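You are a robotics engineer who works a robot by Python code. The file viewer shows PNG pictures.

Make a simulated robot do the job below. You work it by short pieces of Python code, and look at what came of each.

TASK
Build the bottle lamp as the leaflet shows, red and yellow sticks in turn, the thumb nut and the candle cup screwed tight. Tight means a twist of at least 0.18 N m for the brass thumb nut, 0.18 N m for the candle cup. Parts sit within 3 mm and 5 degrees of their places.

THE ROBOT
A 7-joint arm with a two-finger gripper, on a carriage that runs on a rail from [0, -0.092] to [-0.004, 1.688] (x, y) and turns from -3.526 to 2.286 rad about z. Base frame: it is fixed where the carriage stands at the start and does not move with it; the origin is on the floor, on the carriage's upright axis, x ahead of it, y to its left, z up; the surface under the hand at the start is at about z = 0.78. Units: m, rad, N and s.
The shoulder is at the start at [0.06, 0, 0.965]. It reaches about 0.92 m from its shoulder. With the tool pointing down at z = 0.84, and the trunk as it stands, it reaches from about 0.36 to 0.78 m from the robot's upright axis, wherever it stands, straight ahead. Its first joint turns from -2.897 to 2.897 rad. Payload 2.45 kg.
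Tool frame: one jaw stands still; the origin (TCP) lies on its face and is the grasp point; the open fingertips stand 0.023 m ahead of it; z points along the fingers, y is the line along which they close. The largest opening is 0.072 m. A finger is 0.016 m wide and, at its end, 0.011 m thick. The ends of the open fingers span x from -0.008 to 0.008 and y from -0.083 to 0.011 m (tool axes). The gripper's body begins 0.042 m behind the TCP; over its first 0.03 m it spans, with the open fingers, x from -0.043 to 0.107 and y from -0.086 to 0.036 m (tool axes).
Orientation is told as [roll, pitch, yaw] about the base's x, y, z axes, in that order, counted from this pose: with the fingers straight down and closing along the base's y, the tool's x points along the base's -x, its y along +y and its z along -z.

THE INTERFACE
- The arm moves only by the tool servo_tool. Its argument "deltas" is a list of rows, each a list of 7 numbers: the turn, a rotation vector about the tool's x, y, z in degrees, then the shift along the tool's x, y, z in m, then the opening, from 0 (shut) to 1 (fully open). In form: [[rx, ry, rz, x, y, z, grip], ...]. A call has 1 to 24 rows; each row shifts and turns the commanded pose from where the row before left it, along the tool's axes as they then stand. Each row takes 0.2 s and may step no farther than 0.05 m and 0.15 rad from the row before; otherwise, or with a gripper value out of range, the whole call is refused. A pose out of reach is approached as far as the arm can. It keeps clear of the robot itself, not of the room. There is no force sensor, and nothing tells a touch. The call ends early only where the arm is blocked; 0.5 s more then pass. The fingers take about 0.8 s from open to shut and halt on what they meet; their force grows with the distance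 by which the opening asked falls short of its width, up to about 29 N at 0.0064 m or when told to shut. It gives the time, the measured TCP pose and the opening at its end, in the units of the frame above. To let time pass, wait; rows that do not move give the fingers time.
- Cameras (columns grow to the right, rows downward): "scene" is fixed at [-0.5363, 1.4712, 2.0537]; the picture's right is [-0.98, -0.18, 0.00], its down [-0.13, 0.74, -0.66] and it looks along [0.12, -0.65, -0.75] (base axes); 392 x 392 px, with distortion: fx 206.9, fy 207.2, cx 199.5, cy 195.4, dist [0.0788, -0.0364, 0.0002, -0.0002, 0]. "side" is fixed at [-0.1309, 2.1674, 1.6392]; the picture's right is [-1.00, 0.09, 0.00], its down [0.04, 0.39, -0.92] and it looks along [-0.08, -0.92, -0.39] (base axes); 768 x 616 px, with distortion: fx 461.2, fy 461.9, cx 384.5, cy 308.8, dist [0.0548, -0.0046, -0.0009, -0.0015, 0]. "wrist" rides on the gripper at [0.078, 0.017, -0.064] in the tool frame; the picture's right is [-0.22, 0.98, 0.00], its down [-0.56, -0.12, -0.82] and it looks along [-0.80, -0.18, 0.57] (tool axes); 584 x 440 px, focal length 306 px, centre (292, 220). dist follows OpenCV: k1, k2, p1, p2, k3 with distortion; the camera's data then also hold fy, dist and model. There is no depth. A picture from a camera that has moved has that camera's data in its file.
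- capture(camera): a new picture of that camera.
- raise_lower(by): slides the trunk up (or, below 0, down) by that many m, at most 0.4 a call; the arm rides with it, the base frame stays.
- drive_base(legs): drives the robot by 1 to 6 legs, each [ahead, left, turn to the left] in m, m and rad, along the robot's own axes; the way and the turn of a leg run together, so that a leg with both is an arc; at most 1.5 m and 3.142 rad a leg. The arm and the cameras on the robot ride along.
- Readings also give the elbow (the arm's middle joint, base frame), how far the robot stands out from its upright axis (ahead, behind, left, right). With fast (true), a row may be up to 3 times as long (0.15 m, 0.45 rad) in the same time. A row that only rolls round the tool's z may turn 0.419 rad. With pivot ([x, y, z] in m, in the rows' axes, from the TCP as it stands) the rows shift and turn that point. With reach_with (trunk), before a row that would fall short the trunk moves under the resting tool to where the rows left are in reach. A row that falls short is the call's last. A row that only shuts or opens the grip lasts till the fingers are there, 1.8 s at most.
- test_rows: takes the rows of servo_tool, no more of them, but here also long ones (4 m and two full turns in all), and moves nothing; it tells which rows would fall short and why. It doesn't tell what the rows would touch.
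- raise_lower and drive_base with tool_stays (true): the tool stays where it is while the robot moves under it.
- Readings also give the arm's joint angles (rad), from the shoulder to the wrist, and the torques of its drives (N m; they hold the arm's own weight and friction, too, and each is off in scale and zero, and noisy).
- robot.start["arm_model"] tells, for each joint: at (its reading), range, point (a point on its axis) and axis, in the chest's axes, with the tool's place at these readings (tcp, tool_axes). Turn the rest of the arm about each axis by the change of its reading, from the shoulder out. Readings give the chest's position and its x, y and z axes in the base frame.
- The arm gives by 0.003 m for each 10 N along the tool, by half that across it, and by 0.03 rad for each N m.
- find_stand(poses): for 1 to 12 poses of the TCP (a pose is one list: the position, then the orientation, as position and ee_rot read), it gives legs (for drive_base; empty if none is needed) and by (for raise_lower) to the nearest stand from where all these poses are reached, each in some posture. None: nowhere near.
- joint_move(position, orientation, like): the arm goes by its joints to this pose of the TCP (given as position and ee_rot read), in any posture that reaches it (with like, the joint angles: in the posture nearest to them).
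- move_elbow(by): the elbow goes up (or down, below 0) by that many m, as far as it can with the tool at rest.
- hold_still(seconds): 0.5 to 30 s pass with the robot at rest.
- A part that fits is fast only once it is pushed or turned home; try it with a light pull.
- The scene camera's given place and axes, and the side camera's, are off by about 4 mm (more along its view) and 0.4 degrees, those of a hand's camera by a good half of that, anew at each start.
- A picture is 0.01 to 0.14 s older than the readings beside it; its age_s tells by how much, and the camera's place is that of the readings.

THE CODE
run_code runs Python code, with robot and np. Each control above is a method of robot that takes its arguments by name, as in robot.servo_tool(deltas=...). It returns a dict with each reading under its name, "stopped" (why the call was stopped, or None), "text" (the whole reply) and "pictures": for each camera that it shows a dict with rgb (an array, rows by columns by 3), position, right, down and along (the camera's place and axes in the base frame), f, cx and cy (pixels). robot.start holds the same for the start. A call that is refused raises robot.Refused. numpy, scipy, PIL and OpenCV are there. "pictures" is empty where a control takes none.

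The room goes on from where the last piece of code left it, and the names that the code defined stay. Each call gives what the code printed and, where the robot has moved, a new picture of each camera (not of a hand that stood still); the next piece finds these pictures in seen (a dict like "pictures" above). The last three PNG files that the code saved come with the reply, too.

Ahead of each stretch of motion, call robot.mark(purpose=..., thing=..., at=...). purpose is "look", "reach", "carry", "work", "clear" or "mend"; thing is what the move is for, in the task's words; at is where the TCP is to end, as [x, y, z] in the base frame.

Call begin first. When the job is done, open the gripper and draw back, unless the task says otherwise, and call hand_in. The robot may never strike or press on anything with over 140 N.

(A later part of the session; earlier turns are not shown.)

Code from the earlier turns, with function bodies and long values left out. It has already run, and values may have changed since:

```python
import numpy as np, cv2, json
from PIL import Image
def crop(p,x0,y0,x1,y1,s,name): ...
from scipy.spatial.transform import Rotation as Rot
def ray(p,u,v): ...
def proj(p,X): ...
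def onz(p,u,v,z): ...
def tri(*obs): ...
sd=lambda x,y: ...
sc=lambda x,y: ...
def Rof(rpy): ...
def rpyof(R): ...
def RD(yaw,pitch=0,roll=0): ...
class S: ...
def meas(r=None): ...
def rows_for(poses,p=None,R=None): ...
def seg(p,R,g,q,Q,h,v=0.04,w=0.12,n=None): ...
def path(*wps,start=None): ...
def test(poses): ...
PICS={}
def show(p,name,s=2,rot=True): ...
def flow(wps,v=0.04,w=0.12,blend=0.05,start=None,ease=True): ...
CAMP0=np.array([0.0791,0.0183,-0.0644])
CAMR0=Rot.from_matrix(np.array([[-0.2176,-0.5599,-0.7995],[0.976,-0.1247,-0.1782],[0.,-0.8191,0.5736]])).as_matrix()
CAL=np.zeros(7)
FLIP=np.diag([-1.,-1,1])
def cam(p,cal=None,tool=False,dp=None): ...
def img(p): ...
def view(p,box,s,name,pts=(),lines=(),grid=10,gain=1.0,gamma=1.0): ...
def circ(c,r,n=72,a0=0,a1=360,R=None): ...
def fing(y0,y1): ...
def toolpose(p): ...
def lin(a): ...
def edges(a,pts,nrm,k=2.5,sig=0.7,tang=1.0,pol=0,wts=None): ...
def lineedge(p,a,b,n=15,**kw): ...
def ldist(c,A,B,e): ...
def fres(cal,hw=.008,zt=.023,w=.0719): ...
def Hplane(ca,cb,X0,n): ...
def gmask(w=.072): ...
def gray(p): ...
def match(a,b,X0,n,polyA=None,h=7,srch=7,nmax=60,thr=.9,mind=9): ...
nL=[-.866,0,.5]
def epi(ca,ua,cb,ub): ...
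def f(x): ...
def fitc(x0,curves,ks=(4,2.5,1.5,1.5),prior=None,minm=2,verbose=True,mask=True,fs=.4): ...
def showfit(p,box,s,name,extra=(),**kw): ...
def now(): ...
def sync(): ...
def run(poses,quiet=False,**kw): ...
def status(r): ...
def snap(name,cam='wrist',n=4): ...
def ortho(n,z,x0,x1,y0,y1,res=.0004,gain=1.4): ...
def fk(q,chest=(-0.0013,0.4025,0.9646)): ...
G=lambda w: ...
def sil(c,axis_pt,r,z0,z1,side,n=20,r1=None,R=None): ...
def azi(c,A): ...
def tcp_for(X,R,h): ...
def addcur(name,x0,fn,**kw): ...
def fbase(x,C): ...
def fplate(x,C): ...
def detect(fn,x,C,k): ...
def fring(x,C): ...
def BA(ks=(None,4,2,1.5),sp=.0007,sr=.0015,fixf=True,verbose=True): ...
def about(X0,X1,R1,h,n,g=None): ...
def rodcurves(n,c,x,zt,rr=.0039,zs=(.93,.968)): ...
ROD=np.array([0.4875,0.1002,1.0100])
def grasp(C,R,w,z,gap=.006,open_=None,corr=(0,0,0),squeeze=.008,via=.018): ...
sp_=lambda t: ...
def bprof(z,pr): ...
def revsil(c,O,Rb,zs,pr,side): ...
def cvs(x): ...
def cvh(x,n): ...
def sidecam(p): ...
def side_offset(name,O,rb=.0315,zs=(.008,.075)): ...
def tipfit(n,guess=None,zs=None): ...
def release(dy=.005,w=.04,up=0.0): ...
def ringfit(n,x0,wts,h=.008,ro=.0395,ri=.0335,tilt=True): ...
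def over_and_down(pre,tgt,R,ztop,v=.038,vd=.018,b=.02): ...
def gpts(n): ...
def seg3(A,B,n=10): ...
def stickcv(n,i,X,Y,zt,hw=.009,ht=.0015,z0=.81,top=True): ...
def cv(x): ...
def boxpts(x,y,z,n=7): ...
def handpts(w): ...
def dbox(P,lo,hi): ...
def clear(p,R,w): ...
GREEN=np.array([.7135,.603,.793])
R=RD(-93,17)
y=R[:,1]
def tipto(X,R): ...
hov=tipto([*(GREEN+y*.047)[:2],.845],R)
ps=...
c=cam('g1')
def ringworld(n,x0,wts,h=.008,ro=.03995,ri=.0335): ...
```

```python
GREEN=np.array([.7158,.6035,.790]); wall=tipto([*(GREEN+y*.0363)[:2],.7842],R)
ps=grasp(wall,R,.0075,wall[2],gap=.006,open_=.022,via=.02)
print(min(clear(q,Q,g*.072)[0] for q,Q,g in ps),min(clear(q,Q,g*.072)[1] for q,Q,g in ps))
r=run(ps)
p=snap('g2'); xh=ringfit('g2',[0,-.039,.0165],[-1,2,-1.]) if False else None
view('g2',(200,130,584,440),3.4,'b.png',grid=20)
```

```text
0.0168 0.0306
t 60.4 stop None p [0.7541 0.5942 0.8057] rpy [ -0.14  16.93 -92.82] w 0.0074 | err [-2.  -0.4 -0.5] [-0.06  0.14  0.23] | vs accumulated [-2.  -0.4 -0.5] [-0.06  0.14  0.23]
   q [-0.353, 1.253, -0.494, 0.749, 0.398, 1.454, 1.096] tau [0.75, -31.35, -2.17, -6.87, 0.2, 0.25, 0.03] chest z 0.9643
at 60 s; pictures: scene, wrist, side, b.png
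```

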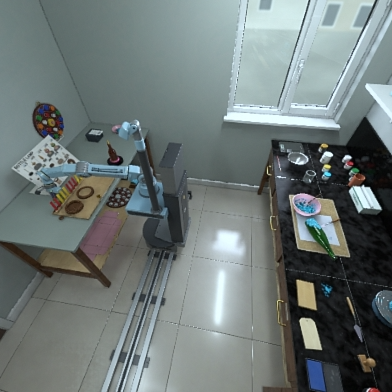

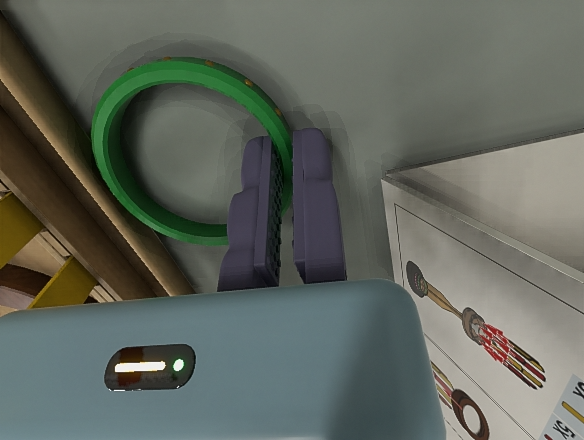

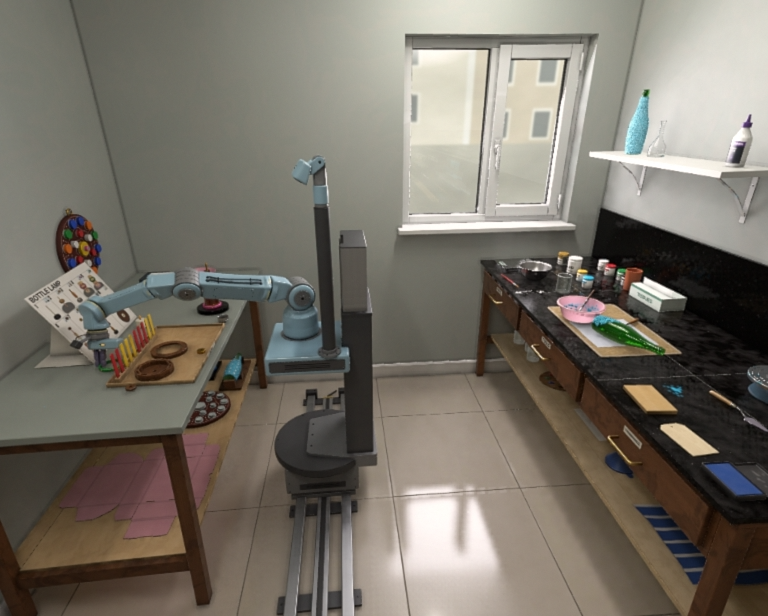

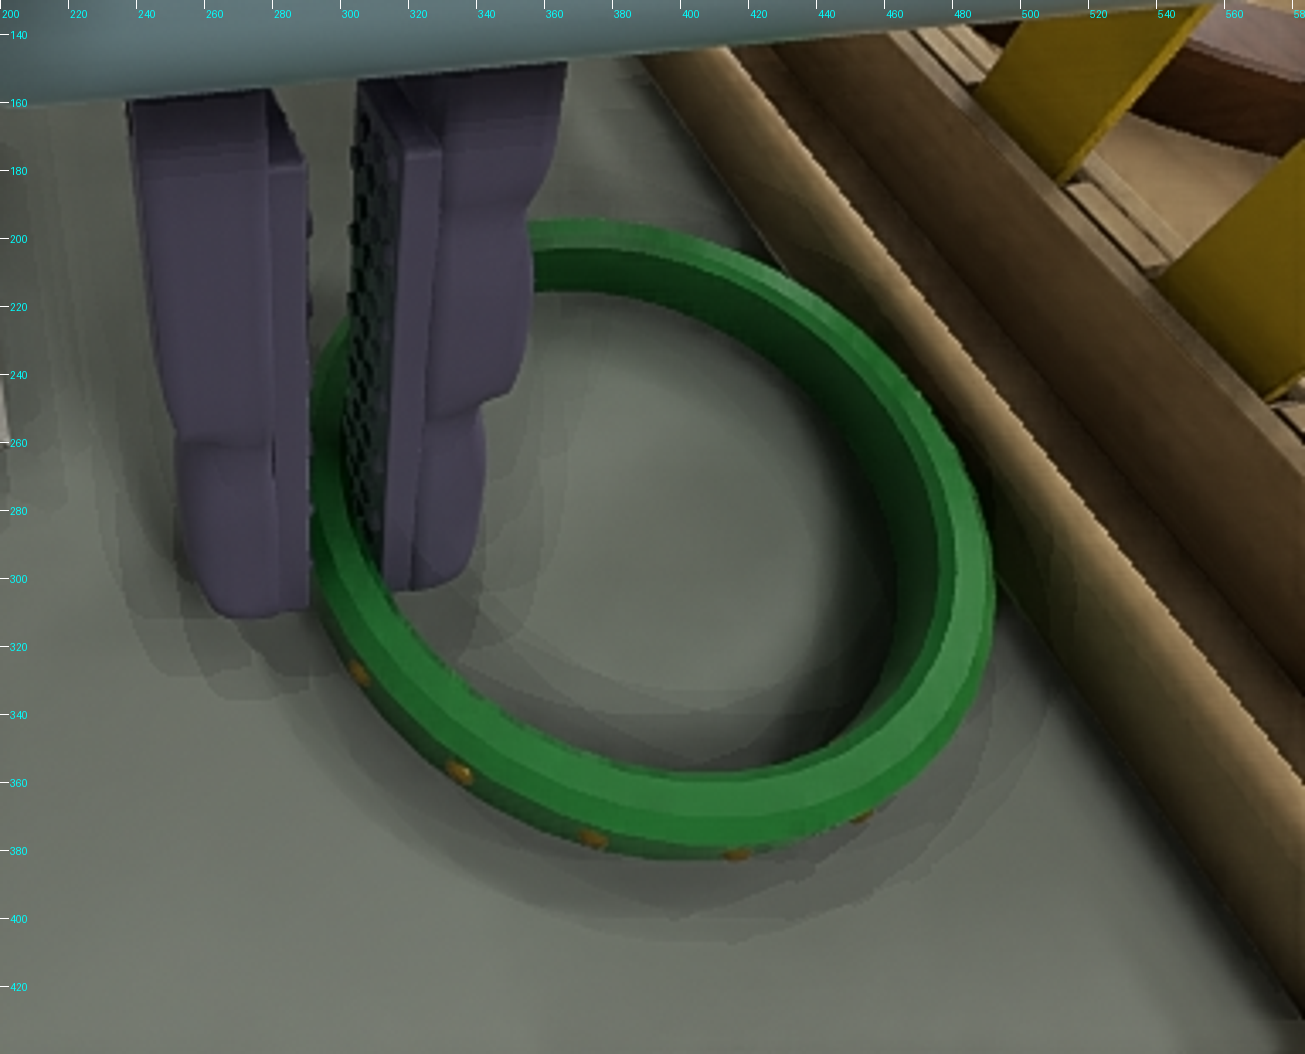

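```python
xg=ringworld('g2',[.7145,.6035,.789],[-1,2,-1.]); tp,tR=toolpose(PICS['g2']); held=tR.T@(xg-[0,0,.009]-tp); print(held)
def camat(p,R):
    Rc=R@Rot.from_rotvec(CAL[3:6]).as_matrix()@CAMR0@FLIP
    return dict(position=np.array(p)+R@(CAMP0+CAL[:3]),right=Rc[:,0],down=Rc[:,1],along=Rc[:,2],f=306.3,cx=292.,cy=220.)
L=[]
for p_,yaw in (([.56,.25,1.05],-60),([.555,.21,1.06],-60),([.55,.19,1.07],-50)):
    c=camat(p_,RD(yaw,17)); L.append(proj(c,circ([*ROD[:2],.81],.04)))
view('g2',(200,130,584,440),2.5,'b.png',grid=20,lines=L)
```

```text
fit [714.93 602.5  791.48] sd [0.1  0.06 0.12] n [15, 12, 12, 16] med 0.42
[-0.0007 -0.0394  0.0241]
at 60 s; pictures: b.png
```

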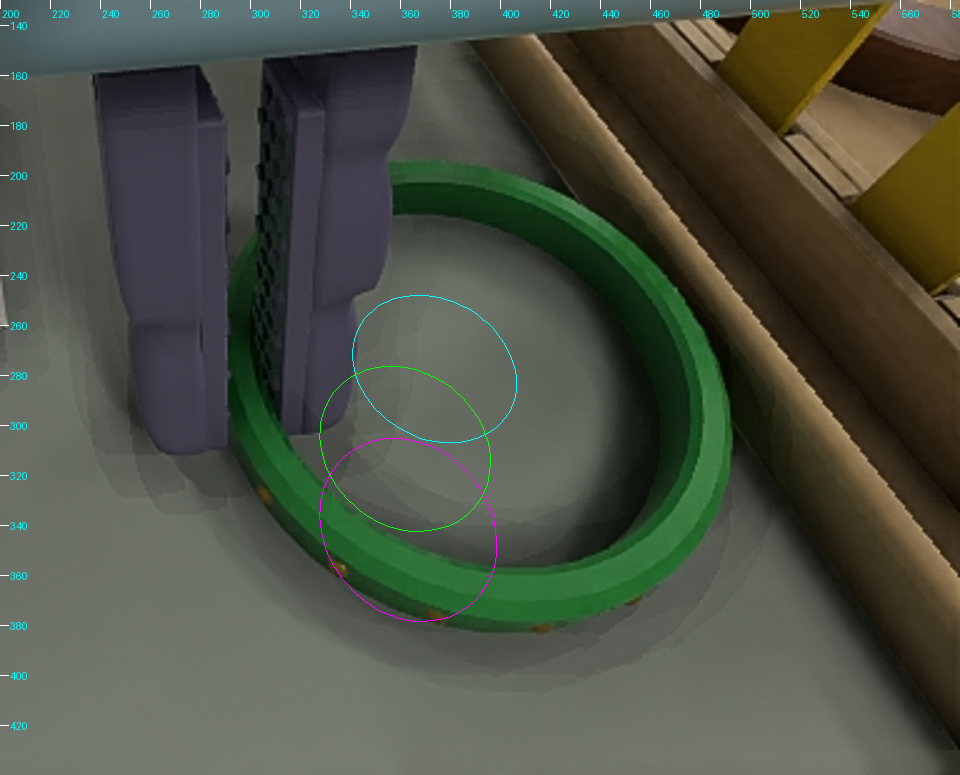

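```python
robot.mark(purpose='carry',thing='green bangle',at=tcp_for([*ROD[:2],.952],RD(-45,17),held).tolist())
ps=flow([dict(p=S.p+[.002,0,.03],b=.01),dict(p=S.p+[0,-.015,.14],b=.03),dict(p=[.565,.25,1.06],R=RD(-55,17))],v=.04)
print(min(clear(q,Q,.007)[0] for q,Q,g in ps),min(clear(q,Q,.007)[1] for q,Q,g in ps),min(dbox(circ(q+Q@held,.041),[.643,.383,.78],[.651,.726,.891]) for q,Q,g in ps)); test(ps)
r=run(ps)
p=snap('g3'); c=cam('g3'); view('g3',(280,150,510,400),5,'b.png',grid=20,lines=[proj(c,circ([*ROD[:2],.7995],.0695)),proj(c,circ([*ROD[:2],.81],.04))])
```

```text
0.0181 0.0437 0.025823874370468403
every row is in reach
t 63.9 stop None p [0.5612 0.2479 1.0586] rpy [ -0.03  17.12 -55.06] w 0.0074 | err [-3.8 -2.1 -1.4] [ 0.08  0.09 -0.05] | vs accumulated [-3.8 -2.1 -1.4] [ 0.08  0.09 -0.05]
   q [0.119, 0.586, -0.401, 1.3, -0.262, 1.911, -0.194] tau [0.43, -22.76, -1.59, -7.01, -0.13, 0.35, 0.09] chest z 0.9651
at 64 s; pictures: scene, wrist, side, b.png
```

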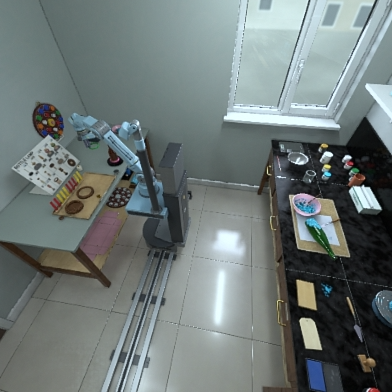

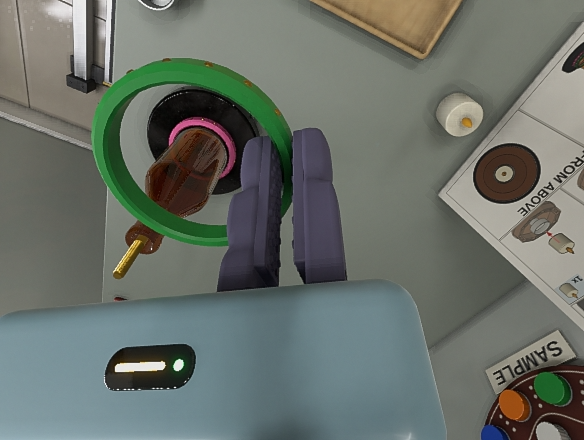

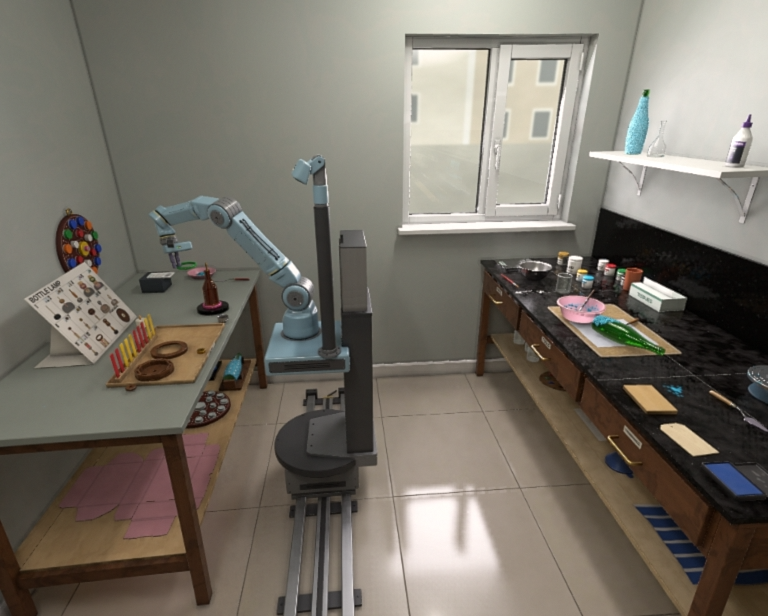

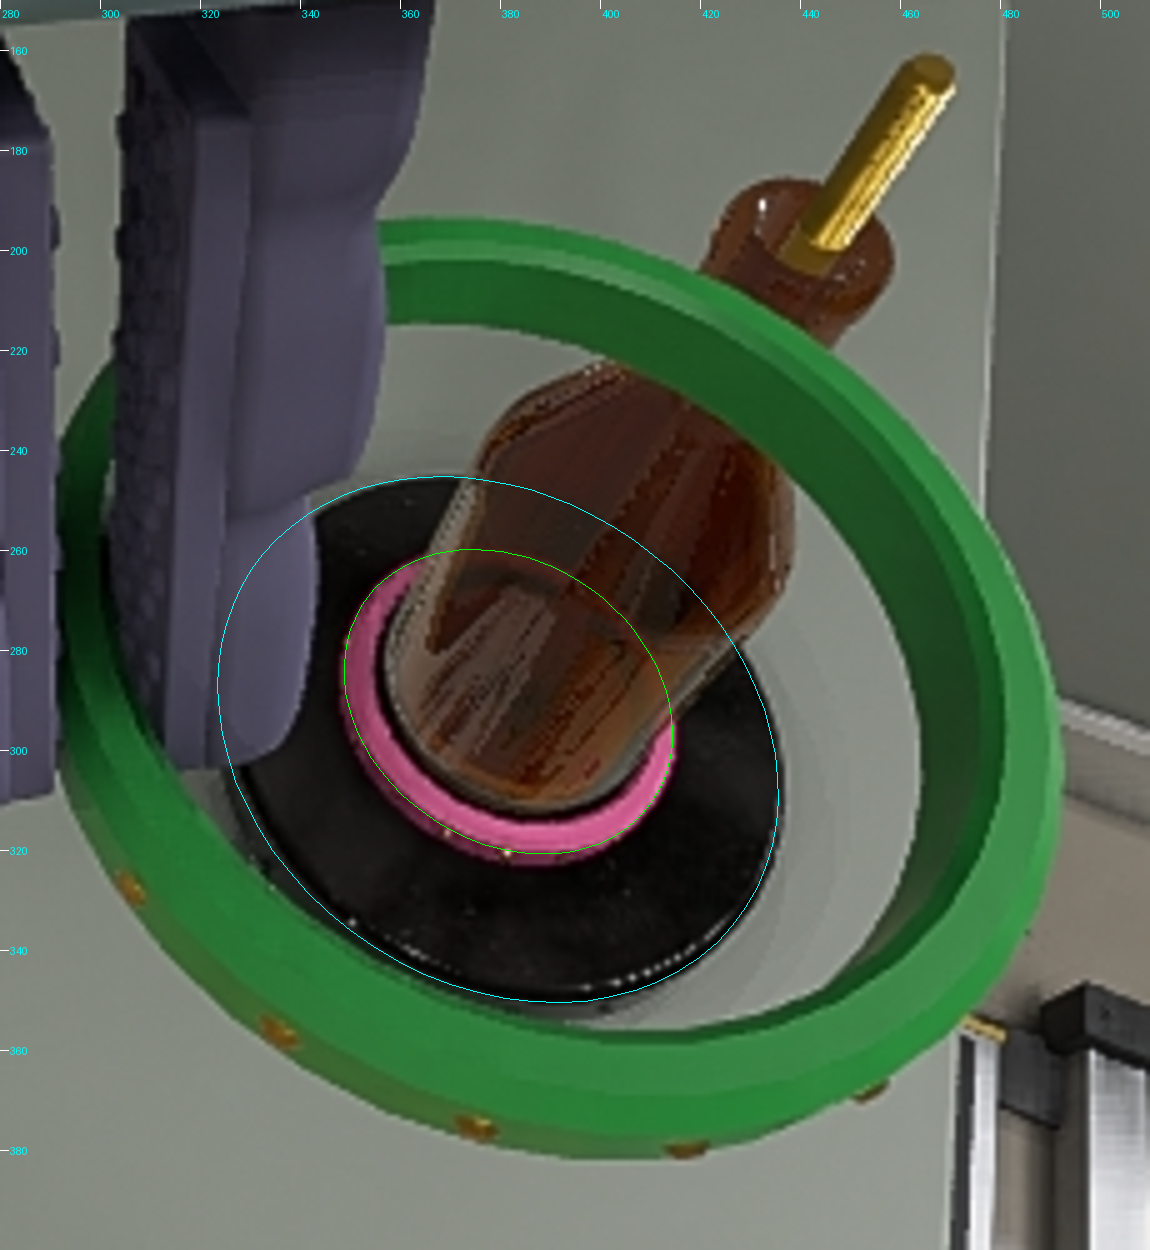

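```python
c=cam('g3'); tp,tR=toolpose(PICS['g3']); H0=tp+tR@held+[0,0,.009]
def cv(x):
    Rr=Rot.from_rotvec([x[3],x[4],0]).as_matrix(); a=azi(c,x); o=dict(wts=[-1,2,-1.],minm=4); T=x[:3]; B=x[:3]-Rr@[0,0,.008]
    return [('g3',c,circ(T,.03995,20,a+100,a+250,R=Rr),o),('g3',c,circ(B,.03995,20,a-65,a+75,R=Rr),o),('g3',c,circ(T,.0335,20,a-60,a+60,R=Rr),o),('g3',c,circ(B-Rr@[0,0,.001],.0335,20,a+110,a+240,R=Rr),o)]
xg=fitc([*H0,0,0],cv,ks=(5,3,2,1.5)); print('tilt deg',np.degrees(xg[3:]),H0)
held=tR.T@(xg[:3]-[0,0,.009]-tp); print(held); showfit('g3',(280,180,510,400),4,'a.png')
R=Rot.from_rotvec([0,0,np.radians(10)]).as_matrix()@S.R
tgt=tcp_for([*ROD[:2],.958],R,held); print(tgt)
P_=tgt+handpts(.007)@R.T; m=np.hypot(P_[:,0]-ROD[0],P_[:,1]-ROD[1])<.012; print('lowest hand point over rod',P_[m,2].min())
```

```text
fit [ 524.99  229.44 1042.25  -26.99   22.73] sd [0.15 0.13 0.3  4.09 4.65] n [16, 12, 13, 16] med 0.28
tilt deg [-1.5465  1.3023] [0.5252 0.2305 1.0443]
[-0.0021 -0.0402  0.0259]
[0.5199 0.1247 0.9834]
lowest hand point over rod 1.0258609120446656
at 64 s; pictures: a.png
```

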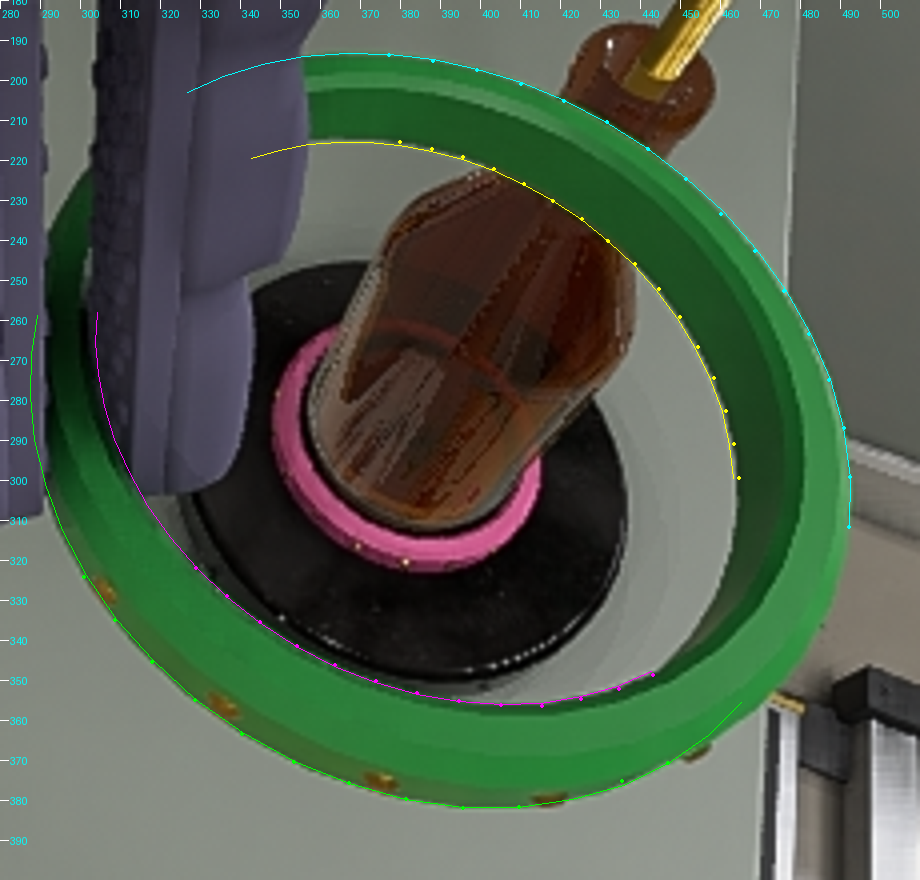

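```python
held=np.array([-.0014,-.0397,.025]); R=Rot.from_rotvec(np.radians([1.0,-.8,0])).as_matrix()@R
tgt=tcp_for([*ROD[:2],.952],R,held)
ps=over_and_down([],tgt,R,1.072,v=.035)
print([round((q+Q@held)[2],3) for q,Q,g in ps])
r=run(ps)
p=snap('g4'); c=cam('g4'); tp,tR=toolpose(p); H=tp+tR@held; print(H)
xb_=fitc(ROD[:2],lambda x:rodcurves('g4',c,x,.976,zs=(.98,.995)),ks=(5,3,2))
view('g4',(280,130,510,400),4,'b.png',grid=20,lines=[proj(c,circ([*ROD[:2],.976],.0127))],pts=[proj(c,[[*ROD[:2],z] for z in (.976,.99,1.0,1.01)])])
```

```text
[np.float64(1.037), np.float64(1.039), np.float64(1.042), np.float64(1.045), np.float64(1.038), np.float64(1.023), np.float64(1.014), np.float64(0.996), np.float64(0.979), np.float64(0.961), np.float64(0.952)]
t 66.4 stop None p [0.5195 0.1224 0.9775] rpy [  1.34  17.34 -44.5 ] w 0.0074 | err [ 0.1 -1.2  0.3] [0.15 0.14 0.11] | vs accumulated [ 0.1 -1.2  0.3] [0.15 0.14 0.11]
   q [0.346, 0.7, -0.394, 1.353, -0.234, 1.737, -0.531] tau [0.49, -24.53, -2.19, -7.03, -0.16, 0.19, 0.08] chest z 0.9649
[0.4875 0.099  0.9523]
fit [486.59  99.89] sd [0.04 0.07] n [10, 10, 8] med 0.26
at 66 s; pictures: scene, wrist, side, b.png
```

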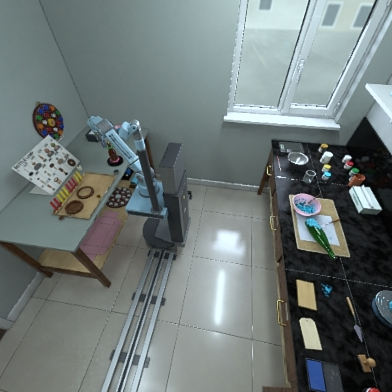

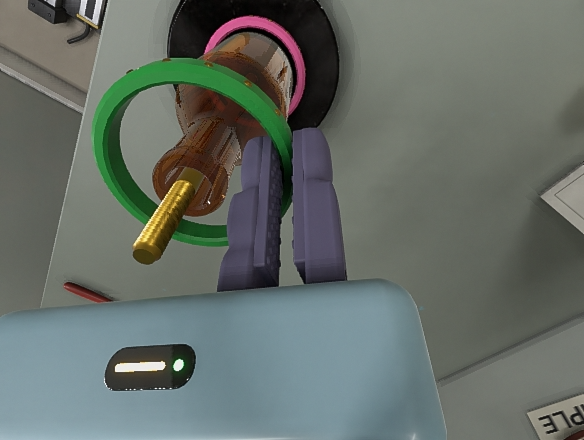

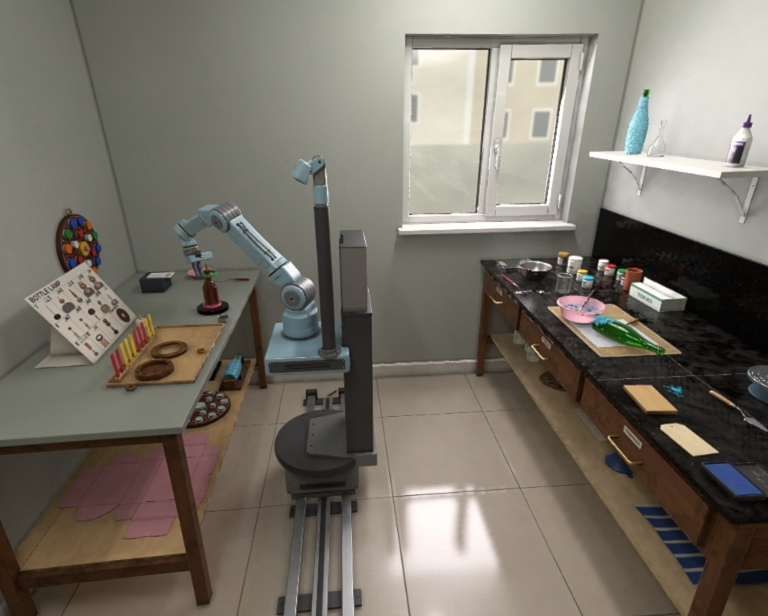

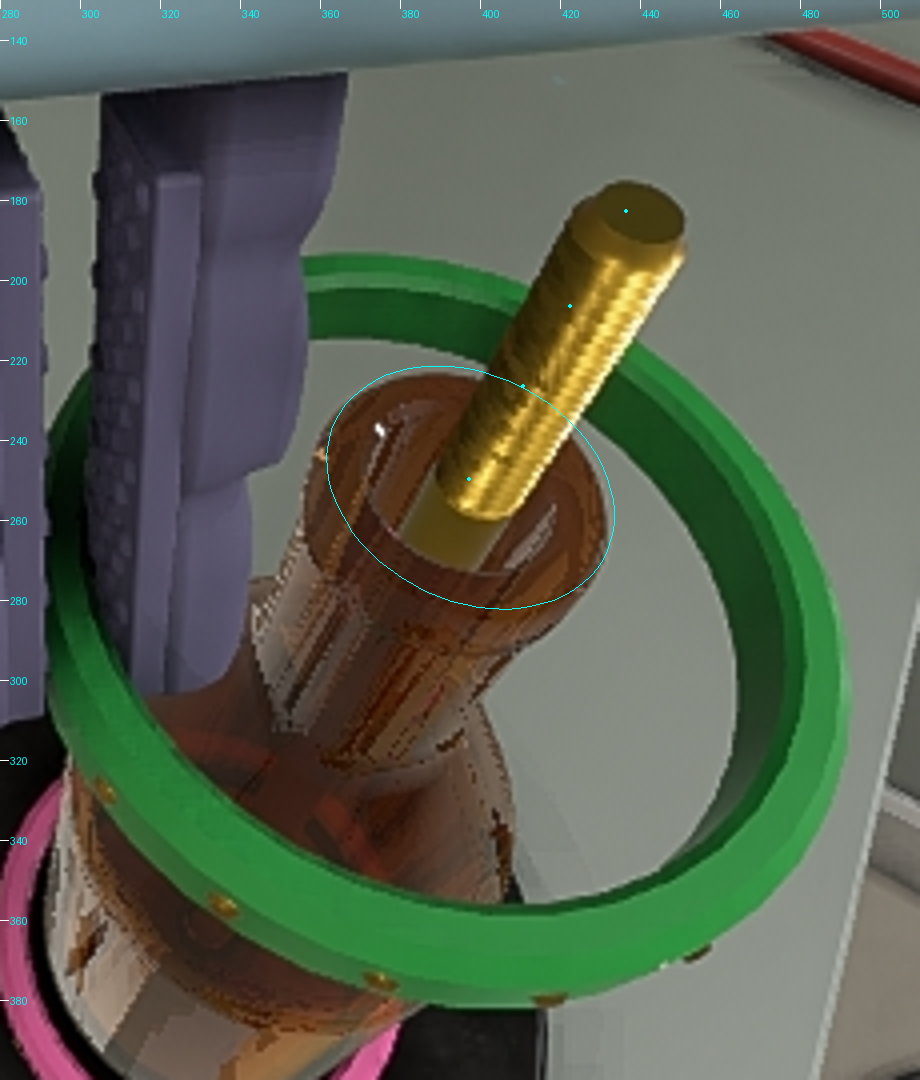

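```python
r=run(path(dict(p=S.p+[-.0005,.0008,-.004],n=1),dict(n=1)),quiet=True)
robot.mark(purpose='clear',thing='green bangle',at=(S.p+[0,.01,.07]).tolist())
r=run(path(dict(p=S.p+S.R@[0,.0015,0],g=G(.0115),n=1),dict(p=S.p+S.R@[0,.004,0],n=1),dict(n=1)))
p=snap('g5'); c=cam('g5'); view('g5',(230,240,450,440),5,'a.png',grid=20,lines=[proj(c,circ([*ROD[:2],.7995],.0695)),proj(c,circ([*ROD[:2],.82],.04))])
s_=snap('s_g5','side',n=10); view(s_['rgb'],(185,265,235,320),12,'b.png',grid=5,gain=1.5)
```

```text
t 67.6 stop None p [0.5206 0.1258 0.9731] rpy [  1.28  17.15 -44.48] w 0.0113 | err [-1.2 -1.5 -0.2] [-0.03  0.04  0.14] | vs accumulated [-1.2 -1.5 -0.2] [-0.03  0.04  0.14]
   q [0.339, 0.702, -0.393, 1.365, -0.223, 1.719, -0.52] tau [0.88, -23.08, -1.77, -6.79, -0.13, 0.29, 0.02] chest z 0.9649
at 68 s; pictures: scene, wrist, side, a.png, b.png
```

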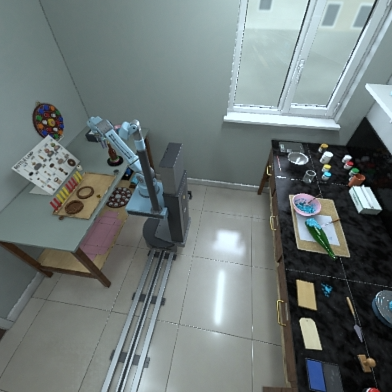

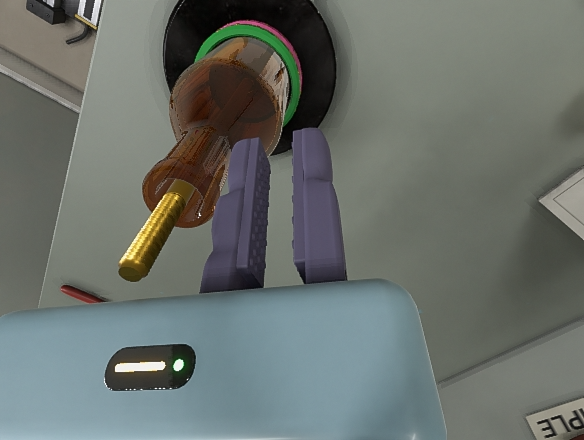

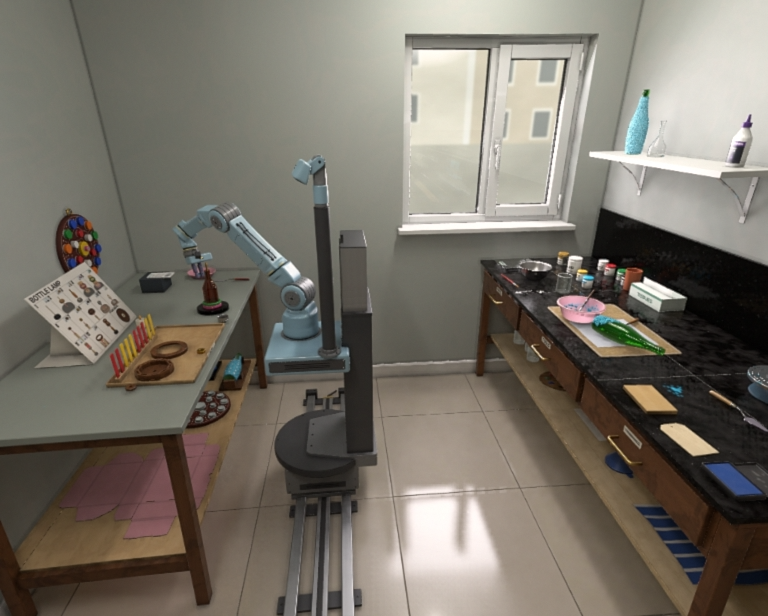

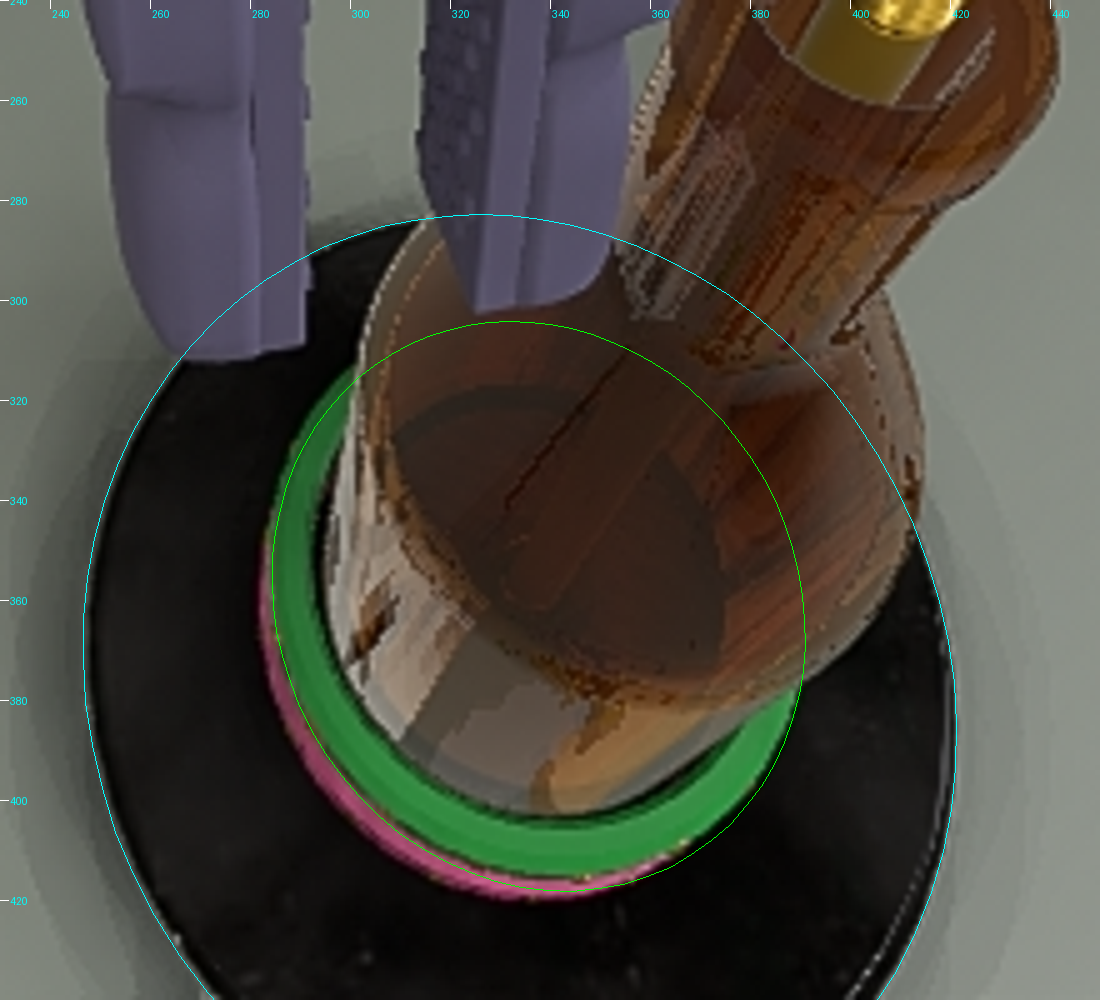

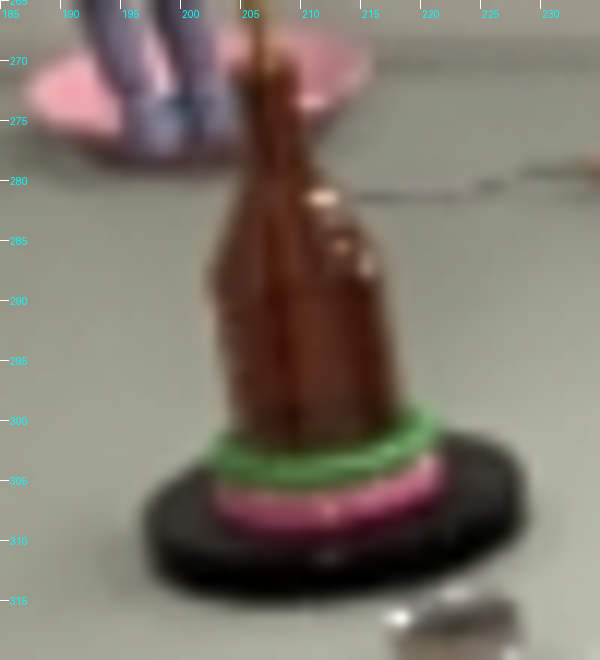

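```python
print(tri((cam('t1'),186/2.5,873/2.5),(cam('t2'),555/2.5,577/2.5)))
def cv(x):
    cx,cy,zt,ro,zb=x; out=[]
    for n in ('t1','t2','d2','d3','d4'):
        c=cam(n); a=azi(c,x); o=dict(wts=[1,-1,-.5],minm=3)
        out+=[(n,c,circ([cx,cy,zt],ro,16,a+100,a+260),o),(n,c,circ([cx,cy,zb],ro,12,a-75,a+75),o)]
    return out
xw=fitc([.585,.770,.792,.014,.786],cv,ks=(4,2,1.5))
ims=[showfit('d4',(110,140,180,195),10,None),showfit('t2',(190,205,260,260),10,None)]
Image.fromarray(np.hstack([np.array(i) for i in ims])).save('a.png')
c=cam('g5'); a=azi(c,ROD)
xb_=fitc(ROD[:2],lambda x:[('g5',c,circ([*x,.7995],.0695,30,a+60,a+125),dict(minm=8)),('g5',c,circ([*x,.7995],.0695,30,a+215,a+265),dict(minm=8))],ks=(4,2,1.5))
o=dict(wts=[-1,2,-1.],minm=6)
xp_=fitc(ROD[:2],lambda x:[('g5',c,circ([*x,.8215],.0337,30,a-70,a+50),o),('g5',c,circ([*x,.820],.040,20,a-110,a-80),o),('g5',c,circ([*x,.820],.040,10,a+50,a+70),o)],ks=(4,2,1.5))
showfit('g5',(260,300,410,430),7,'b.png')
```

```text
(array([0.5857, 0.7692, 0.7937]), [0.0002, 0.0002])
fit [585.42 768.95 793.38  15.15 785.73] sd [0.13 0.08 0.12 0.1  0.12] n [17, 13, 17, 12, 10, 13, 11, 11, 13, 9] med 0.19
fit [487.71  99.97] sd [0.07 0.24] n [21, 3] med 0.12
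fit [488.9   99.12] sd [0.06 0.05] n [31, 17, 11] med 0.2
at 68 s; pictures: a.png, b.png
```

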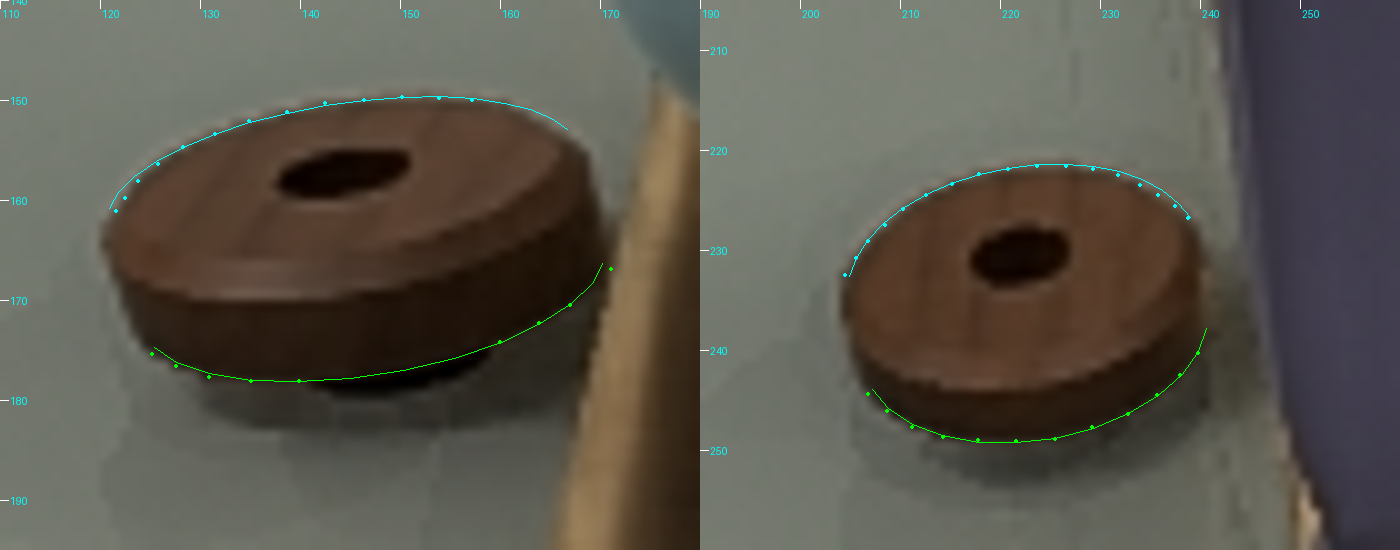

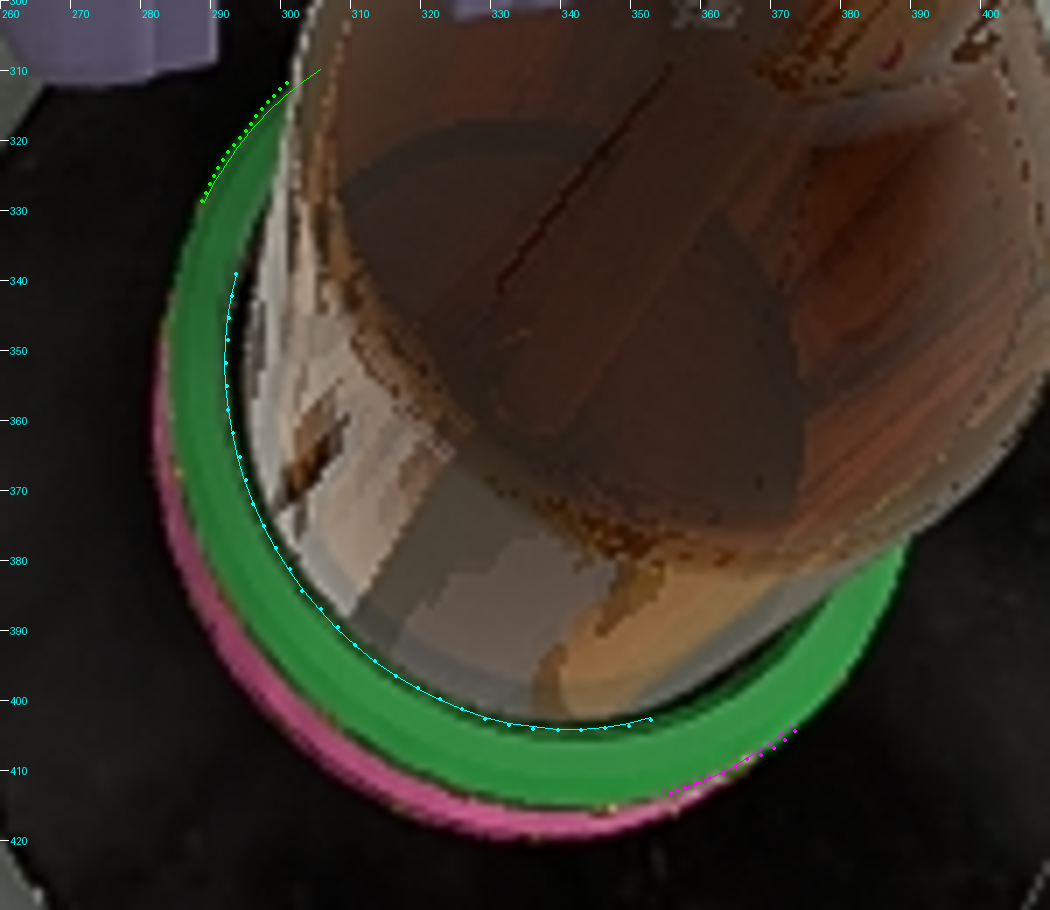

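```python
WASH=np.array([.5854,.769,.794]); R=RD(-80); y=R[:,1]
hov=WASH+y*.022; hov[2]=.852
robot.mark(purpose='reach',thing='brown washer',at=[*(WASH+y*.015)[:2],.807])
ps=flow([dict(p=S.p+S.R@[0,.03,0]+[0,.02,.03],b=.03),dict(p=[.57,.45,1.0],R=RD(-62,6),g=G(.03),b=.1),dict(p=hov+[-.004,-.005,.065],R=R,g=G(.046),b=.035),dict(p=hov)],v=.046,w=.13)
print(len(ps),min(clear(q,Q,g*.072)[0] for q,Q,g in ps),clear([*hov[:2],.807],R,.046)); test(ps)
```

```text
17 0.0101 (np.float64(0.0096), 1)
every row is in reach
at 68 s; pictures: scene, wrist, side
```

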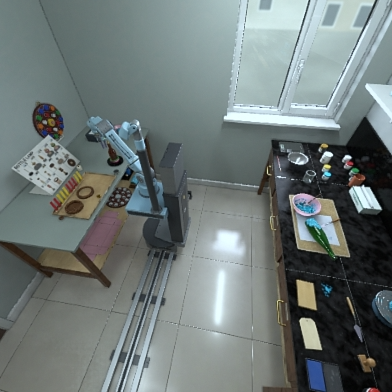

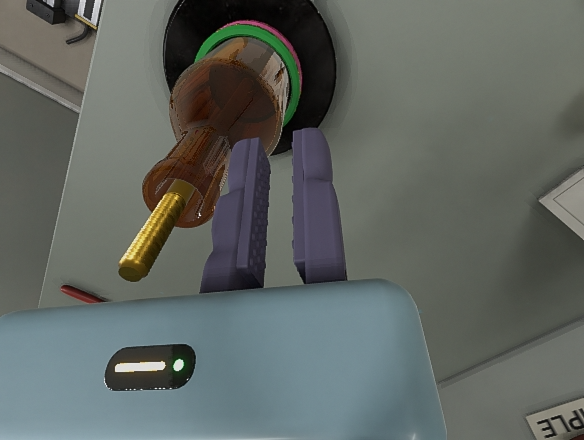

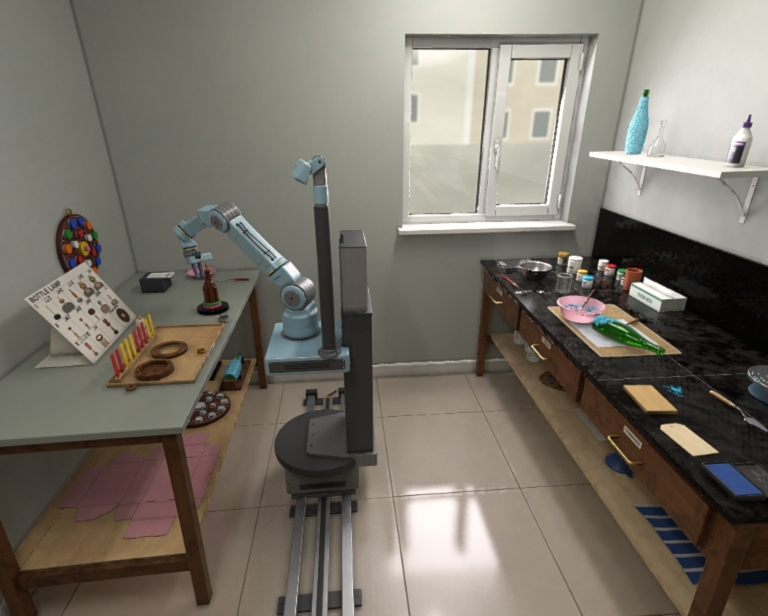

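```python
R=RD(-97); y=R[:,1]; hov=WASH+y*.022; hov[2]=.852
ps=flow([dict(p=S.p+S.R@[0,.03,0]+[0,.02,.03],b=.03),dict(p=[.565,.45,1.0],R=RD(-68,6),g=G(.03),b=.1),dict(p=hov+[-.008,-.002,.065],R=R,g=G(.046),b=.035),dict(p=hov)],v=.046,w=.13)
print(len(ps),min(clear(q,Q,g*.072)[0] for q,Q,g in ps),clear([*hov[:2],.807],R,.046))
r=run(ps)
p=snap('w1'); c=cam('w1')
def washfit(n,x0,c=None,up=1):
    c=c or cam(n)
    def cv(x):
        a=azi(c,x); o=dict(minm=2,mask=True); T=x[:3]; d=np.array([0,0,-up])
        return [(n,c,circ(T+d*.001,.015,20,a+100,a+260),o),(n,c,circ(T+d*.008,.015,16,a-70,a+70),o),(n,c,circ(T,x[3],20),o)]
    return fitc([*x0,.0043],cv,ks=(5,3,2,1.5),prior=lambda x:(x[2]-x0[2])/.002)
xw=washfit('w1',WASH); showfit('w1',(270,280,400,400),8,'a.png',gain=1.6)
```

```text
17 0.0157 (np.float64(0.0094), 1)
t 71.5 stop None p [0.6055 0.7666 0.8529] rpy [ -0.08   0.02 -97.02] w 0.0452 | err [-1.8  0.2  0.9] [ 0.03  0.08 -0.02] | vs accumulated [-1.8  0.2  0.9] [ 0.03  0.08 -0.02]
   q [-0.848, 1.042, -0.578, 1.114, 0.173, 1.335, 1.592] tau [0.75, -27.28, -3.17, -6.77, -0.13, 0.21, 0.02] chest z 0.9648
fit [586.32 772.09 800.06   4.25] sd [0.1  0.15 0.29 0.04] n [15, 16, 21] med 0.15
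at 71 s; pictures: scene, wrist, side, a.png
```

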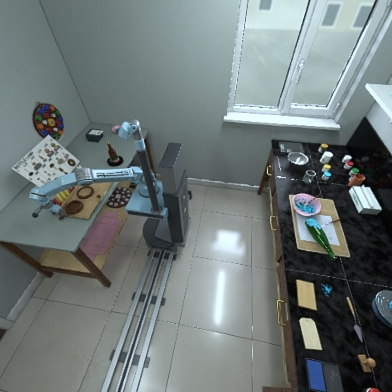

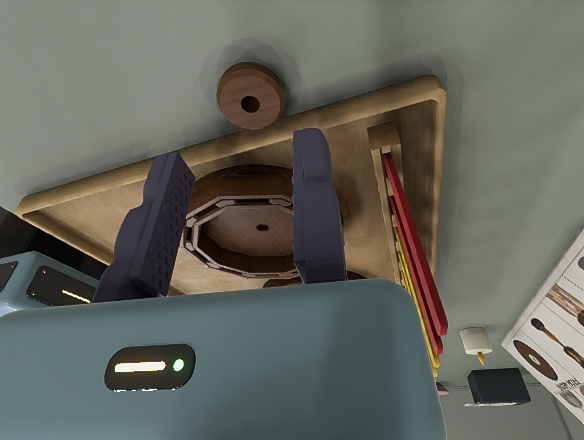

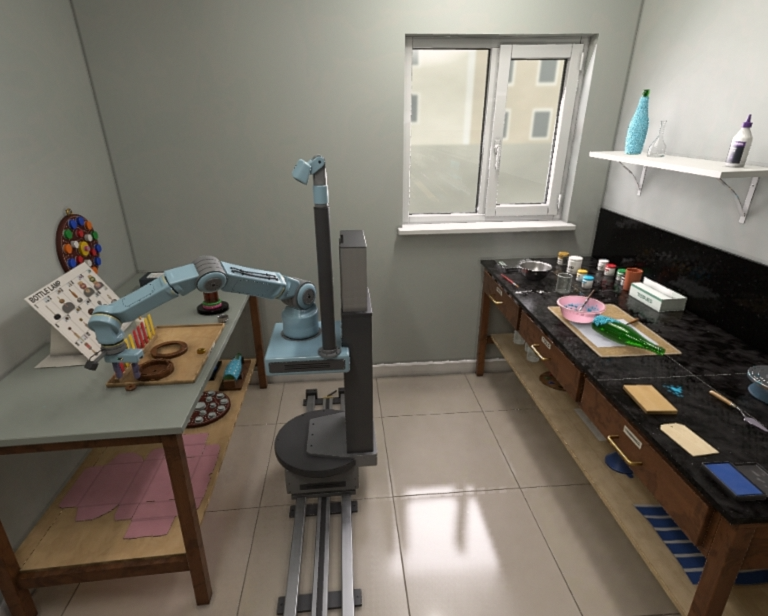

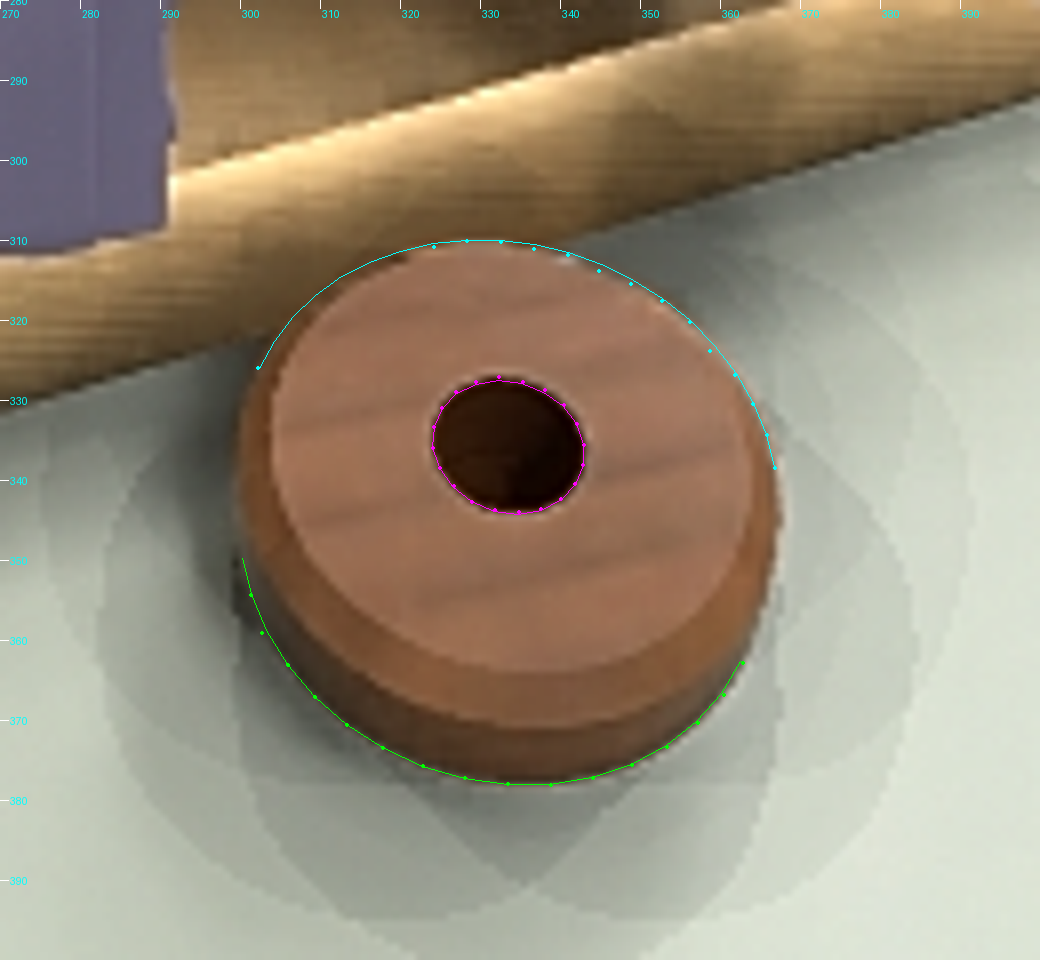

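```python
def cv(x):
    cx,cy,zt,ro,zb,rh=x; out=[]
    for n in ('t1','t2','d3','d4','w1'):
        c=cam(n); a=azi(c,x); o=dict(minm=2)
        out+=[(n,c,circ([cx,cy,zt],rh,12),o),(n,c,circ([cx,cy,zb],ro,12,a-70,a+70),o)]
    c=cam('w1'); a=azi(c,x); out+=[('w1',c,circ([cx,cy,zt-.002],ro,20,a-110,a+110),o),('w1',c,circ([cx,cy,zt],ro-.002,20,a-120,a+120),o)]
    return out
xw=fitc([.5854,.769,.7945,.0157,.786,.0045],cv,ks=(3,2,1.5)); showfit('w1',(270,280,400,400),8,'a.png',gain=1.6)
C=onz(cam('w1'),333.5,335.7,xw[2]); print(C)
```

```text
fit [584.32 768.85 794.71  15.95 786.89   4.4 ] sd [0.03 0.04 0.06 0.03 0.08 0.04] n [11, 9, 13, 12, 13, 9, 13, 11, 13, 11, 20, 19] med 0.2
[0.5844 0.7689 0.7947]
at 71 s; pictures: a.png
```

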